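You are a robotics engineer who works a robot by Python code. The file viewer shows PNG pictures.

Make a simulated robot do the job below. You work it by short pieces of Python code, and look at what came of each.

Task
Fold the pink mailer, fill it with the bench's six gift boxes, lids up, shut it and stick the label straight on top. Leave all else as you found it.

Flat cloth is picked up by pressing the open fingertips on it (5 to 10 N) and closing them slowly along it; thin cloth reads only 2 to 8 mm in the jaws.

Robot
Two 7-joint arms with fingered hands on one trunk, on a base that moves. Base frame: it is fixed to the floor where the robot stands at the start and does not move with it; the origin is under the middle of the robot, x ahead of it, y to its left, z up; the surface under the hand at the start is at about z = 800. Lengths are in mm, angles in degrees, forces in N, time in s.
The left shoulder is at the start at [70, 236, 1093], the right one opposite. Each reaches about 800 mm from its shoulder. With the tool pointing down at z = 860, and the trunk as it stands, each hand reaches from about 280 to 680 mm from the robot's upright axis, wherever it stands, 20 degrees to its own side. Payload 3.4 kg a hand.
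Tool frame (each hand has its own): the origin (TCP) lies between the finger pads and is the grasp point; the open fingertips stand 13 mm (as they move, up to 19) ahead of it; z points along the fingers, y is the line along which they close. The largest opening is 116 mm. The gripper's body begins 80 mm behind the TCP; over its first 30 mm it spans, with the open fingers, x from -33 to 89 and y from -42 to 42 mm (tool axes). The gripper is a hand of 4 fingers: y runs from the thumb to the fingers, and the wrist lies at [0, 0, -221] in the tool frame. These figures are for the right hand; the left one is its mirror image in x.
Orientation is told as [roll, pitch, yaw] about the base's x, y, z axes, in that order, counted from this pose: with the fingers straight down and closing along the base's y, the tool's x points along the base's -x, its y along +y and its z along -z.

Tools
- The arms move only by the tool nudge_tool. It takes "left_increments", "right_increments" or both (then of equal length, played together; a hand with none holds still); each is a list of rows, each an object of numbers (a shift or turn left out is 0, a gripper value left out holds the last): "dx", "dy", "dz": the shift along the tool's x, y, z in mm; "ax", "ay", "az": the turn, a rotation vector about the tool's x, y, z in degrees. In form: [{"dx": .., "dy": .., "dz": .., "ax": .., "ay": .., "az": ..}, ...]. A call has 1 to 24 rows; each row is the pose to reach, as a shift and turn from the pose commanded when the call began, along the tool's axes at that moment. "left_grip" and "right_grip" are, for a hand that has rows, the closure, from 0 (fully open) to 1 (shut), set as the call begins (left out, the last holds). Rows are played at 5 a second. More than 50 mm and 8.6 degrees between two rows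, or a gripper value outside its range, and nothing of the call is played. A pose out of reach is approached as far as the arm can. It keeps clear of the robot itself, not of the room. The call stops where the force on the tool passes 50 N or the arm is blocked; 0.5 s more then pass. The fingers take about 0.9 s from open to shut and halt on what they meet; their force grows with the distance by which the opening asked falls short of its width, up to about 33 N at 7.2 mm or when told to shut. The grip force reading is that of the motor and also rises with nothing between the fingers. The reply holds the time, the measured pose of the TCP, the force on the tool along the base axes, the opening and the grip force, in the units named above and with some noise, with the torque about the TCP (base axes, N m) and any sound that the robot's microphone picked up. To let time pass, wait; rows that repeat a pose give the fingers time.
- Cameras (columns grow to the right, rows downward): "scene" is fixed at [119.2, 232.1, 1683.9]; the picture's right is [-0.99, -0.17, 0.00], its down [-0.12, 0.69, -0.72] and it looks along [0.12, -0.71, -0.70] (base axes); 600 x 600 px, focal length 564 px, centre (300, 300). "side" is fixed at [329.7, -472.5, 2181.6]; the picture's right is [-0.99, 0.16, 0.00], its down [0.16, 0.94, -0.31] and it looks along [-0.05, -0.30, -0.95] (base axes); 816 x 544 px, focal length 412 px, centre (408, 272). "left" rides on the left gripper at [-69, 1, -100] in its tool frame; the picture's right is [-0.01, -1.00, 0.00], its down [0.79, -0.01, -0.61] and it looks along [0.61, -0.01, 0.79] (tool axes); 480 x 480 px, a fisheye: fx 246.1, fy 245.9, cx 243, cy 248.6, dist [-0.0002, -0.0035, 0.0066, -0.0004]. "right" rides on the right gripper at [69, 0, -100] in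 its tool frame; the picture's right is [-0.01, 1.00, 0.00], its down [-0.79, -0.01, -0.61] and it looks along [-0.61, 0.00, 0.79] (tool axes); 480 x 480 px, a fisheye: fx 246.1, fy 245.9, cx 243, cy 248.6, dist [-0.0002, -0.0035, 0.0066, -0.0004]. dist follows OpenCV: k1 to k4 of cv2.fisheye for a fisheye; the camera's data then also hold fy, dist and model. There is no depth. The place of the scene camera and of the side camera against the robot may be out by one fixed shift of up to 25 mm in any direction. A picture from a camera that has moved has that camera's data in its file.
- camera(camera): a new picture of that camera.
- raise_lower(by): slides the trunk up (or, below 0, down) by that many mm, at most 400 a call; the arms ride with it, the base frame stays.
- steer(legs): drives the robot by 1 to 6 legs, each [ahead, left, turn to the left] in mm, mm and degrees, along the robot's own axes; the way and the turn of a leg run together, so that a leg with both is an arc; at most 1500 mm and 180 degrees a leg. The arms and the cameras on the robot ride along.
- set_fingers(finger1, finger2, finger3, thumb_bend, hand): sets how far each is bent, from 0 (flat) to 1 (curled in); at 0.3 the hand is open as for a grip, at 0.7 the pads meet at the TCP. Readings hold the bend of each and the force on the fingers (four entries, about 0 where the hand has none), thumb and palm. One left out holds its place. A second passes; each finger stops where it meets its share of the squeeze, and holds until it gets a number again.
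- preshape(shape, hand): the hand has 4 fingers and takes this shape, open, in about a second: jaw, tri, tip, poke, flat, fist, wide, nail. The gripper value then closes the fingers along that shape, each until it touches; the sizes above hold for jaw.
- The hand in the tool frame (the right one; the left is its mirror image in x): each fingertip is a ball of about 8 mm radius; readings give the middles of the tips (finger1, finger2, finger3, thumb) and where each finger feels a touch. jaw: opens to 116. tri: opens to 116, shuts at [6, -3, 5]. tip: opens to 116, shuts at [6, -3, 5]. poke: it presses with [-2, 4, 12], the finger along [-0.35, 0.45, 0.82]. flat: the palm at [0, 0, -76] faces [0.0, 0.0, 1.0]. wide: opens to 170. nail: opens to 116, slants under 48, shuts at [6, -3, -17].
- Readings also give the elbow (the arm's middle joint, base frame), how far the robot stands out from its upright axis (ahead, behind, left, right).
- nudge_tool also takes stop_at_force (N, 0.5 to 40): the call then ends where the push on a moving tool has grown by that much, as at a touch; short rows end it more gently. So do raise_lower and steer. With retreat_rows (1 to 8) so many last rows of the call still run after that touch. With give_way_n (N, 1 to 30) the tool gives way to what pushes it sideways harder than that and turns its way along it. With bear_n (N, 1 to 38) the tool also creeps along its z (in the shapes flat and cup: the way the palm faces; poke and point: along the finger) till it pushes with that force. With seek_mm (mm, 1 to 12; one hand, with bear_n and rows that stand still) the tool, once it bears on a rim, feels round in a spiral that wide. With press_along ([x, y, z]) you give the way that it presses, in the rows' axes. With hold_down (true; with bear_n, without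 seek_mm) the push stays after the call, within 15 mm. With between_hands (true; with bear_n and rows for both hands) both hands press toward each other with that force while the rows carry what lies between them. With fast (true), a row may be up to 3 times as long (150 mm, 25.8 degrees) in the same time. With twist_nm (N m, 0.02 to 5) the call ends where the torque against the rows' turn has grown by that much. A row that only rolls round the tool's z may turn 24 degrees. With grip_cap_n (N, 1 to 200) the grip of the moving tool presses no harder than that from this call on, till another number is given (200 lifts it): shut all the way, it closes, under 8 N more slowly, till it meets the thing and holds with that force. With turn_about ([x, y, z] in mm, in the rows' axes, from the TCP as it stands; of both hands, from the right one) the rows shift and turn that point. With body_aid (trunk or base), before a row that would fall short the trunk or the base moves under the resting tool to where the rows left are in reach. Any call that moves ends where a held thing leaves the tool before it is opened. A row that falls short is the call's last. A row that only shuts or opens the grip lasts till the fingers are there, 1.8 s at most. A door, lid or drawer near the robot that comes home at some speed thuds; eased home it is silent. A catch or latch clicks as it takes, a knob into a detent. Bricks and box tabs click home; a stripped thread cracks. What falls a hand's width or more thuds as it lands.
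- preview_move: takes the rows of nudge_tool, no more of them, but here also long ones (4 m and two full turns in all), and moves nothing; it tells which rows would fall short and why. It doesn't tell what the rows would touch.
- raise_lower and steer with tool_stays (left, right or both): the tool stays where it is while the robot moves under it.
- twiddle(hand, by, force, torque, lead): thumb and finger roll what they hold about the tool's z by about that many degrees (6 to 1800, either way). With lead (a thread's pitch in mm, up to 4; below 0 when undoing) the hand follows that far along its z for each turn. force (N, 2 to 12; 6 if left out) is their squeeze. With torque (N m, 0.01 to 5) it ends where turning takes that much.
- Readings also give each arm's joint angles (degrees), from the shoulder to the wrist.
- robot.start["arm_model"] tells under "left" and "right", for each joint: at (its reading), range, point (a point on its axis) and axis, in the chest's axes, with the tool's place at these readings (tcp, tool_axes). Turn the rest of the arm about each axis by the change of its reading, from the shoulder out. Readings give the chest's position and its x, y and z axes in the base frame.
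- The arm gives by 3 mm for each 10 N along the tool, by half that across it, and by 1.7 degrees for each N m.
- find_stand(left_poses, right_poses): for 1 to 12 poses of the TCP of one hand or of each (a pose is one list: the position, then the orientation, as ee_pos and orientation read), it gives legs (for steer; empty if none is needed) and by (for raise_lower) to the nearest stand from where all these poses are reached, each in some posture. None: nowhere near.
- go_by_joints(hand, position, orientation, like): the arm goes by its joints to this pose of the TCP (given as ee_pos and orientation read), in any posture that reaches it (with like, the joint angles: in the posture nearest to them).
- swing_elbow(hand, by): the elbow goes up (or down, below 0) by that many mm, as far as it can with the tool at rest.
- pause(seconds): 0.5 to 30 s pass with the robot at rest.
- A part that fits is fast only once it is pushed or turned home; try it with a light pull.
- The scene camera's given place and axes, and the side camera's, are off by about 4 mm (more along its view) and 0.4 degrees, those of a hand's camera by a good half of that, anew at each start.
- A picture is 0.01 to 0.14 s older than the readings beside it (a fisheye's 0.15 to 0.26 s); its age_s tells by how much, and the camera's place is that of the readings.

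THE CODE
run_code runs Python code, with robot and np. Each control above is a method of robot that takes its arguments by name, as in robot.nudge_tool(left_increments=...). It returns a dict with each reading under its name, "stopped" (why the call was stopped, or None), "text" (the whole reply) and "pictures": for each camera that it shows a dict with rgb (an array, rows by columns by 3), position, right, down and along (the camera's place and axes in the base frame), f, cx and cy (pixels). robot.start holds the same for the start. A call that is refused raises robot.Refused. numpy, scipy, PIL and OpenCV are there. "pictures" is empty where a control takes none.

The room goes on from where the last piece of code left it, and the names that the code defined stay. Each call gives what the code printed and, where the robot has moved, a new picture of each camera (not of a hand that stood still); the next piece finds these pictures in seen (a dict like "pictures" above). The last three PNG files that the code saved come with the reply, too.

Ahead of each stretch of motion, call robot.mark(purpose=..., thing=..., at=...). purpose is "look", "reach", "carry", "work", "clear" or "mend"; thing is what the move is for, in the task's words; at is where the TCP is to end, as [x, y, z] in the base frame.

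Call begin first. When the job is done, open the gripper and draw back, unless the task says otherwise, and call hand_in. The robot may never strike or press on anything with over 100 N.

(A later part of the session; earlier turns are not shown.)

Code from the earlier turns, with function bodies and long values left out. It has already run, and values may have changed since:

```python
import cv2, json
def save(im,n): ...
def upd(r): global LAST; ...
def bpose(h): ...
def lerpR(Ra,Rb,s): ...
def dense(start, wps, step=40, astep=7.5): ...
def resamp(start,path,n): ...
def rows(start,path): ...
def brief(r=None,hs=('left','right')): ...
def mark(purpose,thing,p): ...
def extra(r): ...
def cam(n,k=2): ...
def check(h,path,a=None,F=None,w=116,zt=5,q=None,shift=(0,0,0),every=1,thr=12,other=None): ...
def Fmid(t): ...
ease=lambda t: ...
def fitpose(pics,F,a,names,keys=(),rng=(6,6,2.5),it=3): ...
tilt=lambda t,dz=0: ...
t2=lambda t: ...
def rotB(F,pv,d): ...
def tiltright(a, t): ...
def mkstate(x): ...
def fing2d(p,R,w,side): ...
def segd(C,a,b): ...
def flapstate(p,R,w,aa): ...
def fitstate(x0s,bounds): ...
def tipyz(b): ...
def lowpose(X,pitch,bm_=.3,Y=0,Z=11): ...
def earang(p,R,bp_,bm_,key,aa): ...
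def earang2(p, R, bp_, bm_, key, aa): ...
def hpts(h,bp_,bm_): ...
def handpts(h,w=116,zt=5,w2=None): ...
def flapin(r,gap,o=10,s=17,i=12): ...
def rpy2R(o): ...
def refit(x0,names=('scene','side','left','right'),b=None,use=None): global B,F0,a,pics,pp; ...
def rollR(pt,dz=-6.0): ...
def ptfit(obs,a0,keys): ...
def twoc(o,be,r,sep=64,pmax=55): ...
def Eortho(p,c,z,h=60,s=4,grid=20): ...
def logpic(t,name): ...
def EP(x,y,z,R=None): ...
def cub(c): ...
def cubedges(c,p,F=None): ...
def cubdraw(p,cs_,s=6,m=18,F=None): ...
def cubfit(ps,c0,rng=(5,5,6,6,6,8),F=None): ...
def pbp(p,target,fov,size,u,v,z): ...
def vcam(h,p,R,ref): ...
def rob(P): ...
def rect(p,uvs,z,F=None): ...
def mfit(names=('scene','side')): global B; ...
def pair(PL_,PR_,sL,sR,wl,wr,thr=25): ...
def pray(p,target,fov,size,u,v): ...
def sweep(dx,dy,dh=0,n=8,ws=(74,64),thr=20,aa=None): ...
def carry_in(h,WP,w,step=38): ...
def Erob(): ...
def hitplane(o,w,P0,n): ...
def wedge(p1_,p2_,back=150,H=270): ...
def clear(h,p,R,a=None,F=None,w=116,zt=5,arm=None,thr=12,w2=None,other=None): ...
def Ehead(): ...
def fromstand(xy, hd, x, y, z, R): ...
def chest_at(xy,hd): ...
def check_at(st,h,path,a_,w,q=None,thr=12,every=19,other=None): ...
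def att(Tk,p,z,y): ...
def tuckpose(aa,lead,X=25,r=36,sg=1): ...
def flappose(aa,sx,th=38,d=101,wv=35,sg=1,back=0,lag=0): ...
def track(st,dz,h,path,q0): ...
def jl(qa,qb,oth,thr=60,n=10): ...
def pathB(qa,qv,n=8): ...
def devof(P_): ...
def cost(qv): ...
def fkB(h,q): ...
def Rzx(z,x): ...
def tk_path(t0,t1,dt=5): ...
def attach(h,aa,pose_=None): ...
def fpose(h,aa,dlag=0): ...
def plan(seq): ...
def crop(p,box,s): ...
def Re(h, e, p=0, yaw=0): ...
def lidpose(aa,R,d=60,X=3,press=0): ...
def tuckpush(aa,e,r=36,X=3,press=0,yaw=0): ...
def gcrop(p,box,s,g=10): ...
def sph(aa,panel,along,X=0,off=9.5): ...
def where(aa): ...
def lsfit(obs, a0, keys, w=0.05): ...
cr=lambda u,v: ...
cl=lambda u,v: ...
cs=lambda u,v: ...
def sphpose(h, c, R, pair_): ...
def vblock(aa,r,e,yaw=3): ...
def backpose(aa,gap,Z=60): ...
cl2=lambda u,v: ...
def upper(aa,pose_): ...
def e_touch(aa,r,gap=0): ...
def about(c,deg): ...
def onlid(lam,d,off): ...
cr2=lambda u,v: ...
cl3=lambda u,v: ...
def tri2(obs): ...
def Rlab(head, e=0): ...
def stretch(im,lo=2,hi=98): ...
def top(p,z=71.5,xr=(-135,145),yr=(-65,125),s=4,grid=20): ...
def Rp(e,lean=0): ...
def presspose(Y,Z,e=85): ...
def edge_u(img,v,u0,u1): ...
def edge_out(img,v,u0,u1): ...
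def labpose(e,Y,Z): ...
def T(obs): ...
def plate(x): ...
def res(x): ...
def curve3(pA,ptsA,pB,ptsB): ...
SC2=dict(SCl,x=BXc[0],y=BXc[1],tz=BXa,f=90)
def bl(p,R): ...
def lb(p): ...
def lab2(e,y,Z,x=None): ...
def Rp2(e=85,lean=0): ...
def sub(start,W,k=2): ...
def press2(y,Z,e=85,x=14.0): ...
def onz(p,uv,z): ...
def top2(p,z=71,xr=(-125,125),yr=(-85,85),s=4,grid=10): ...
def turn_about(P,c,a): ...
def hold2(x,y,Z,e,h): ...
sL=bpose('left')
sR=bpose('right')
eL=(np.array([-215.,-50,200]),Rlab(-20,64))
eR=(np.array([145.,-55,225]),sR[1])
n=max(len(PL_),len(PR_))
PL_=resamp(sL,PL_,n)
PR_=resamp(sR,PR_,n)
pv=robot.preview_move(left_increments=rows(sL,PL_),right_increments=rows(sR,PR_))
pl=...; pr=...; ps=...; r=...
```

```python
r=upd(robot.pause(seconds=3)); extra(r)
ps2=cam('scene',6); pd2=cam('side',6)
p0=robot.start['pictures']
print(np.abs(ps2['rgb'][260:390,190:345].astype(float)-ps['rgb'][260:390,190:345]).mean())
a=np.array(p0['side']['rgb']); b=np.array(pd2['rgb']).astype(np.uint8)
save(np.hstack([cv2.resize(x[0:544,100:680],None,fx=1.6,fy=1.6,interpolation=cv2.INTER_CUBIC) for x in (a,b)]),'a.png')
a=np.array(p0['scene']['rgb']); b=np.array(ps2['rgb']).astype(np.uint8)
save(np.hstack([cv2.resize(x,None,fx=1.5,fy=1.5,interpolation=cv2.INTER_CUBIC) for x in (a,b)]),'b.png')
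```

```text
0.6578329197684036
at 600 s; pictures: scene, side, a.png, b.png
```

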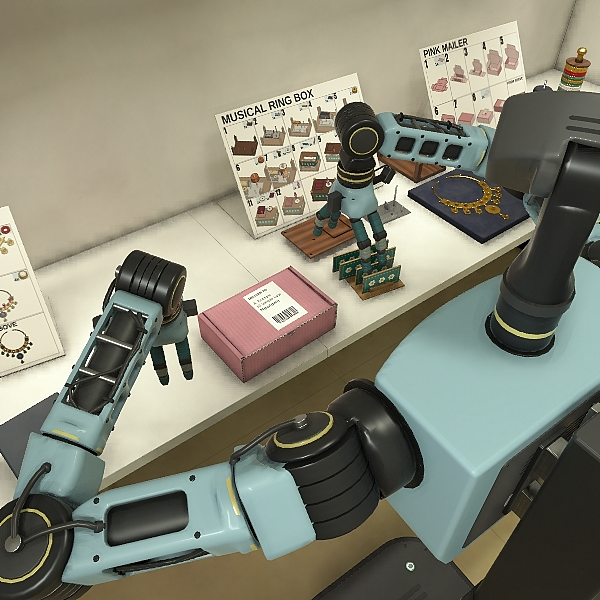

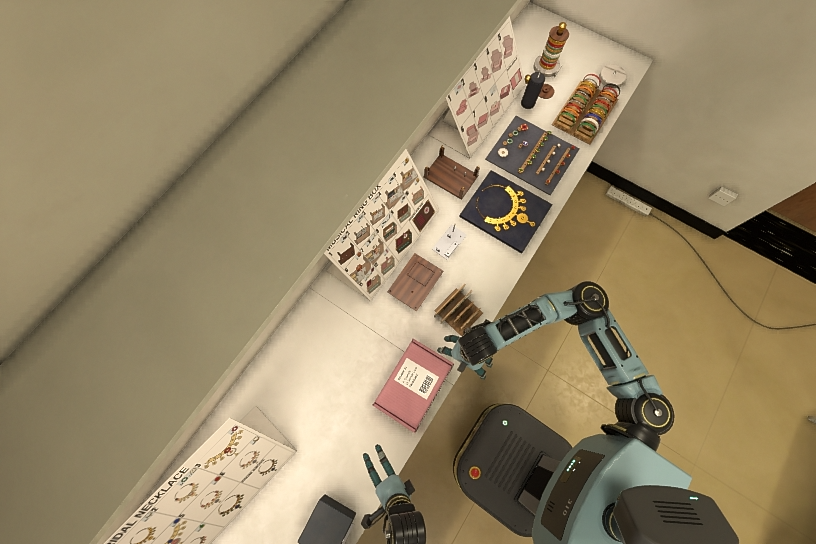

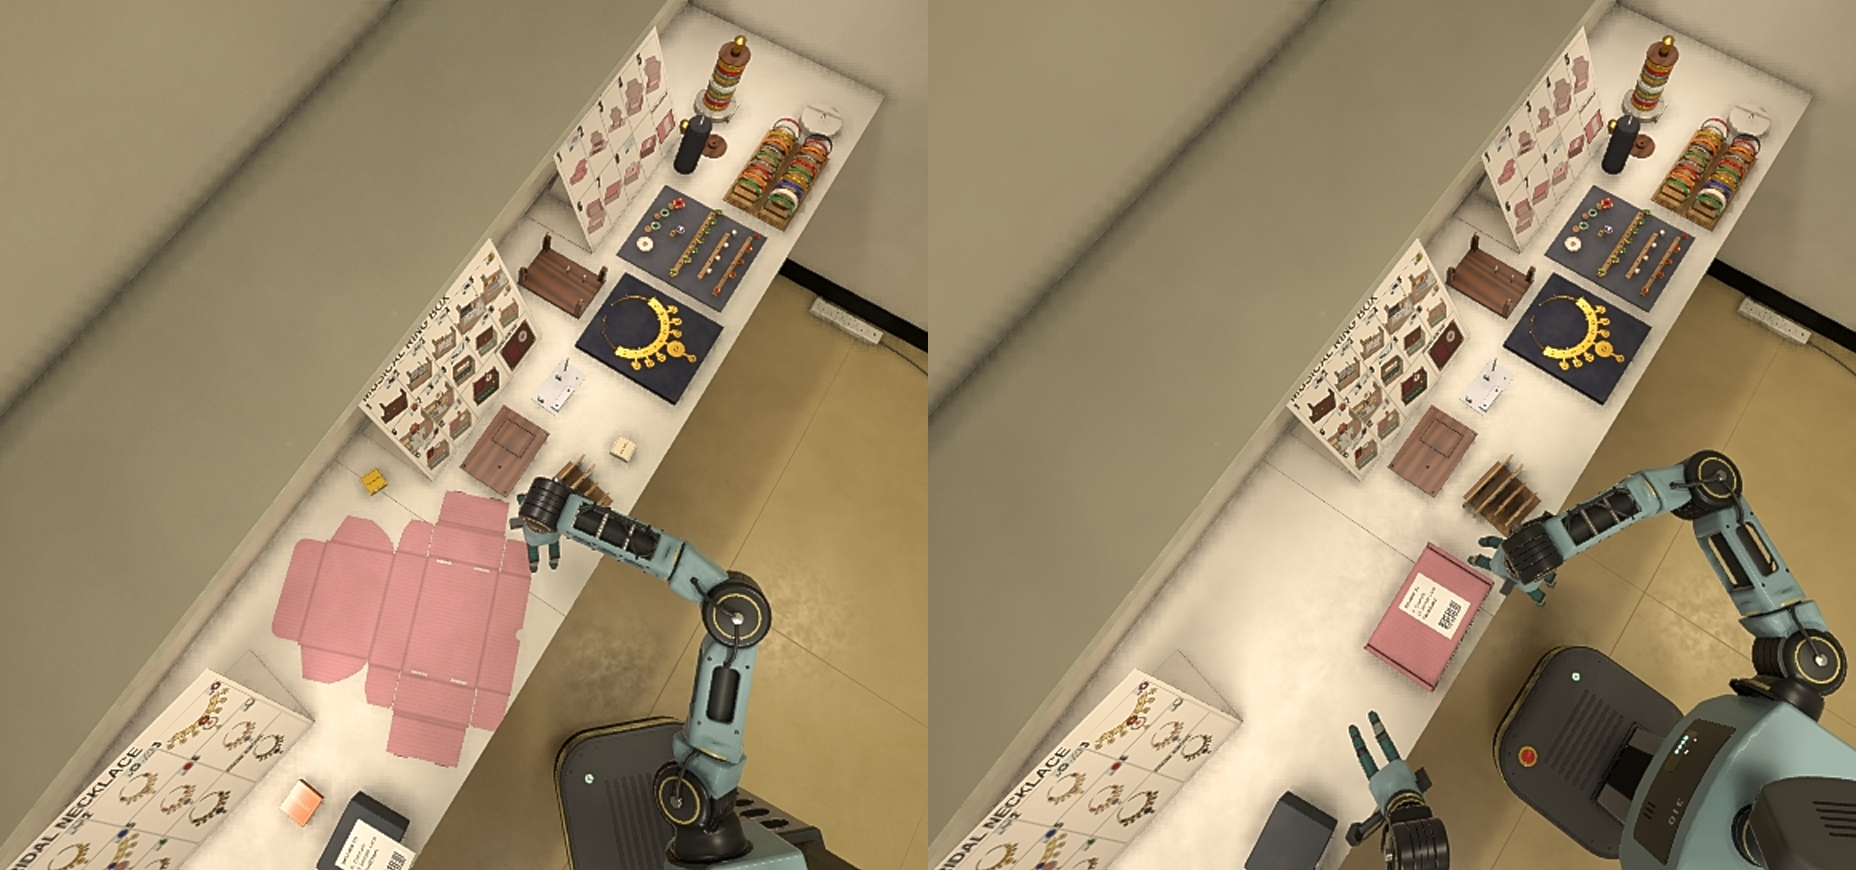

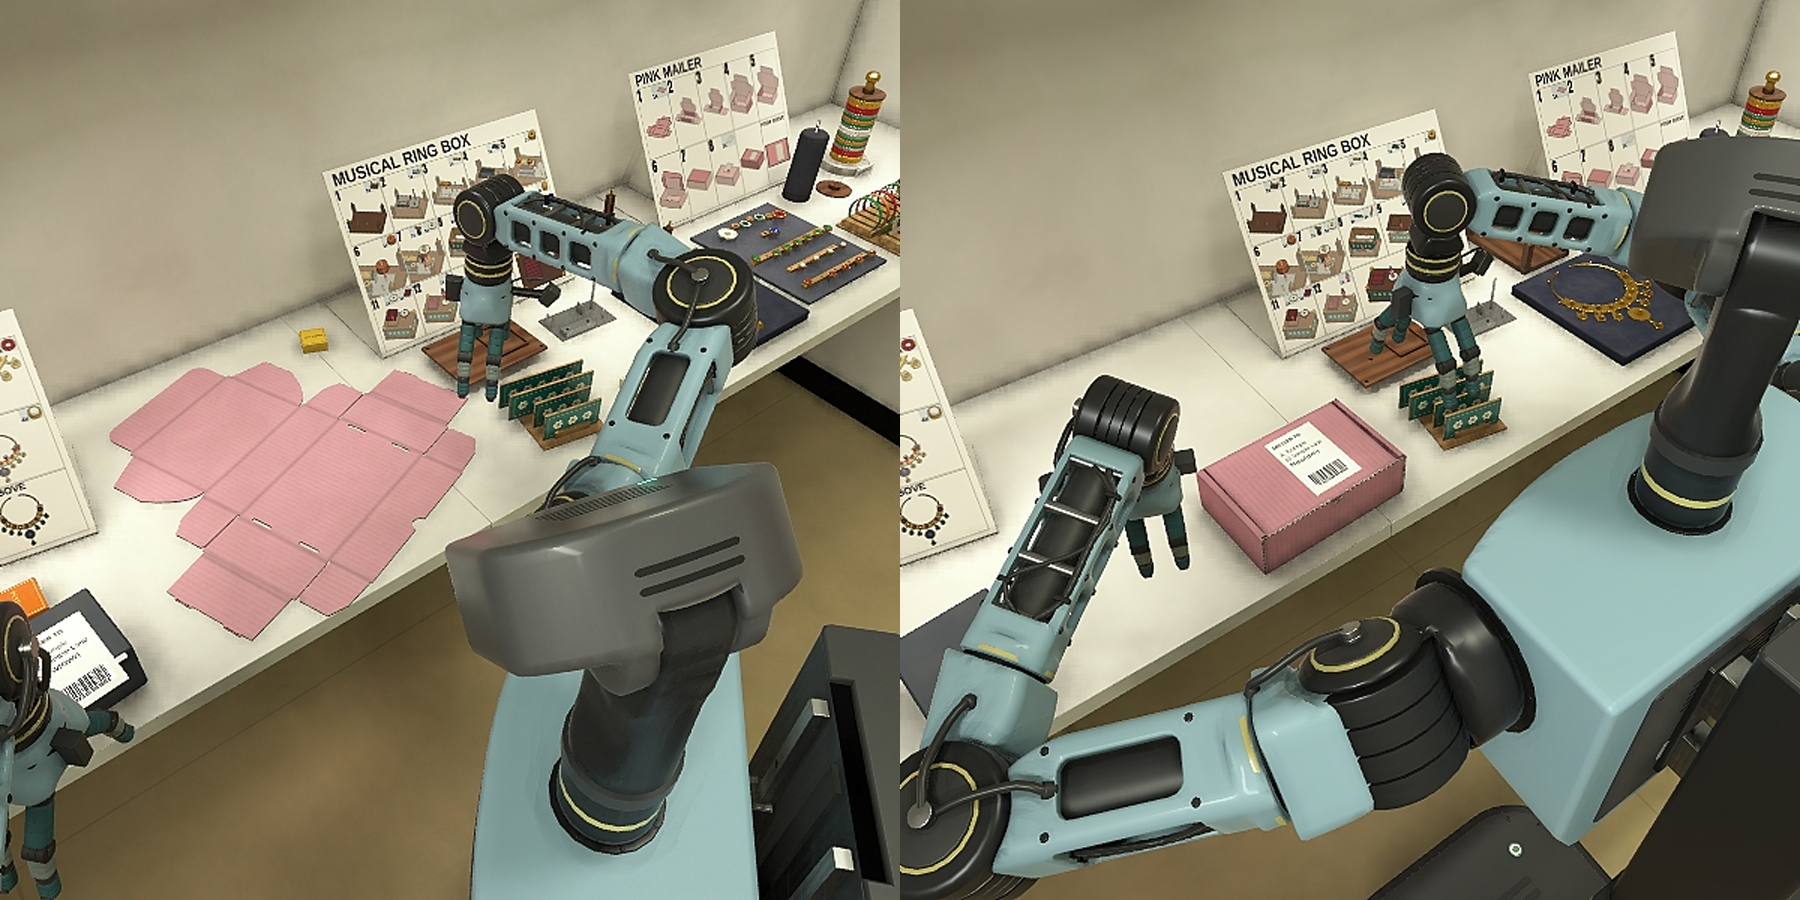

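Request:
hand_in()

```text
Handed in.
```

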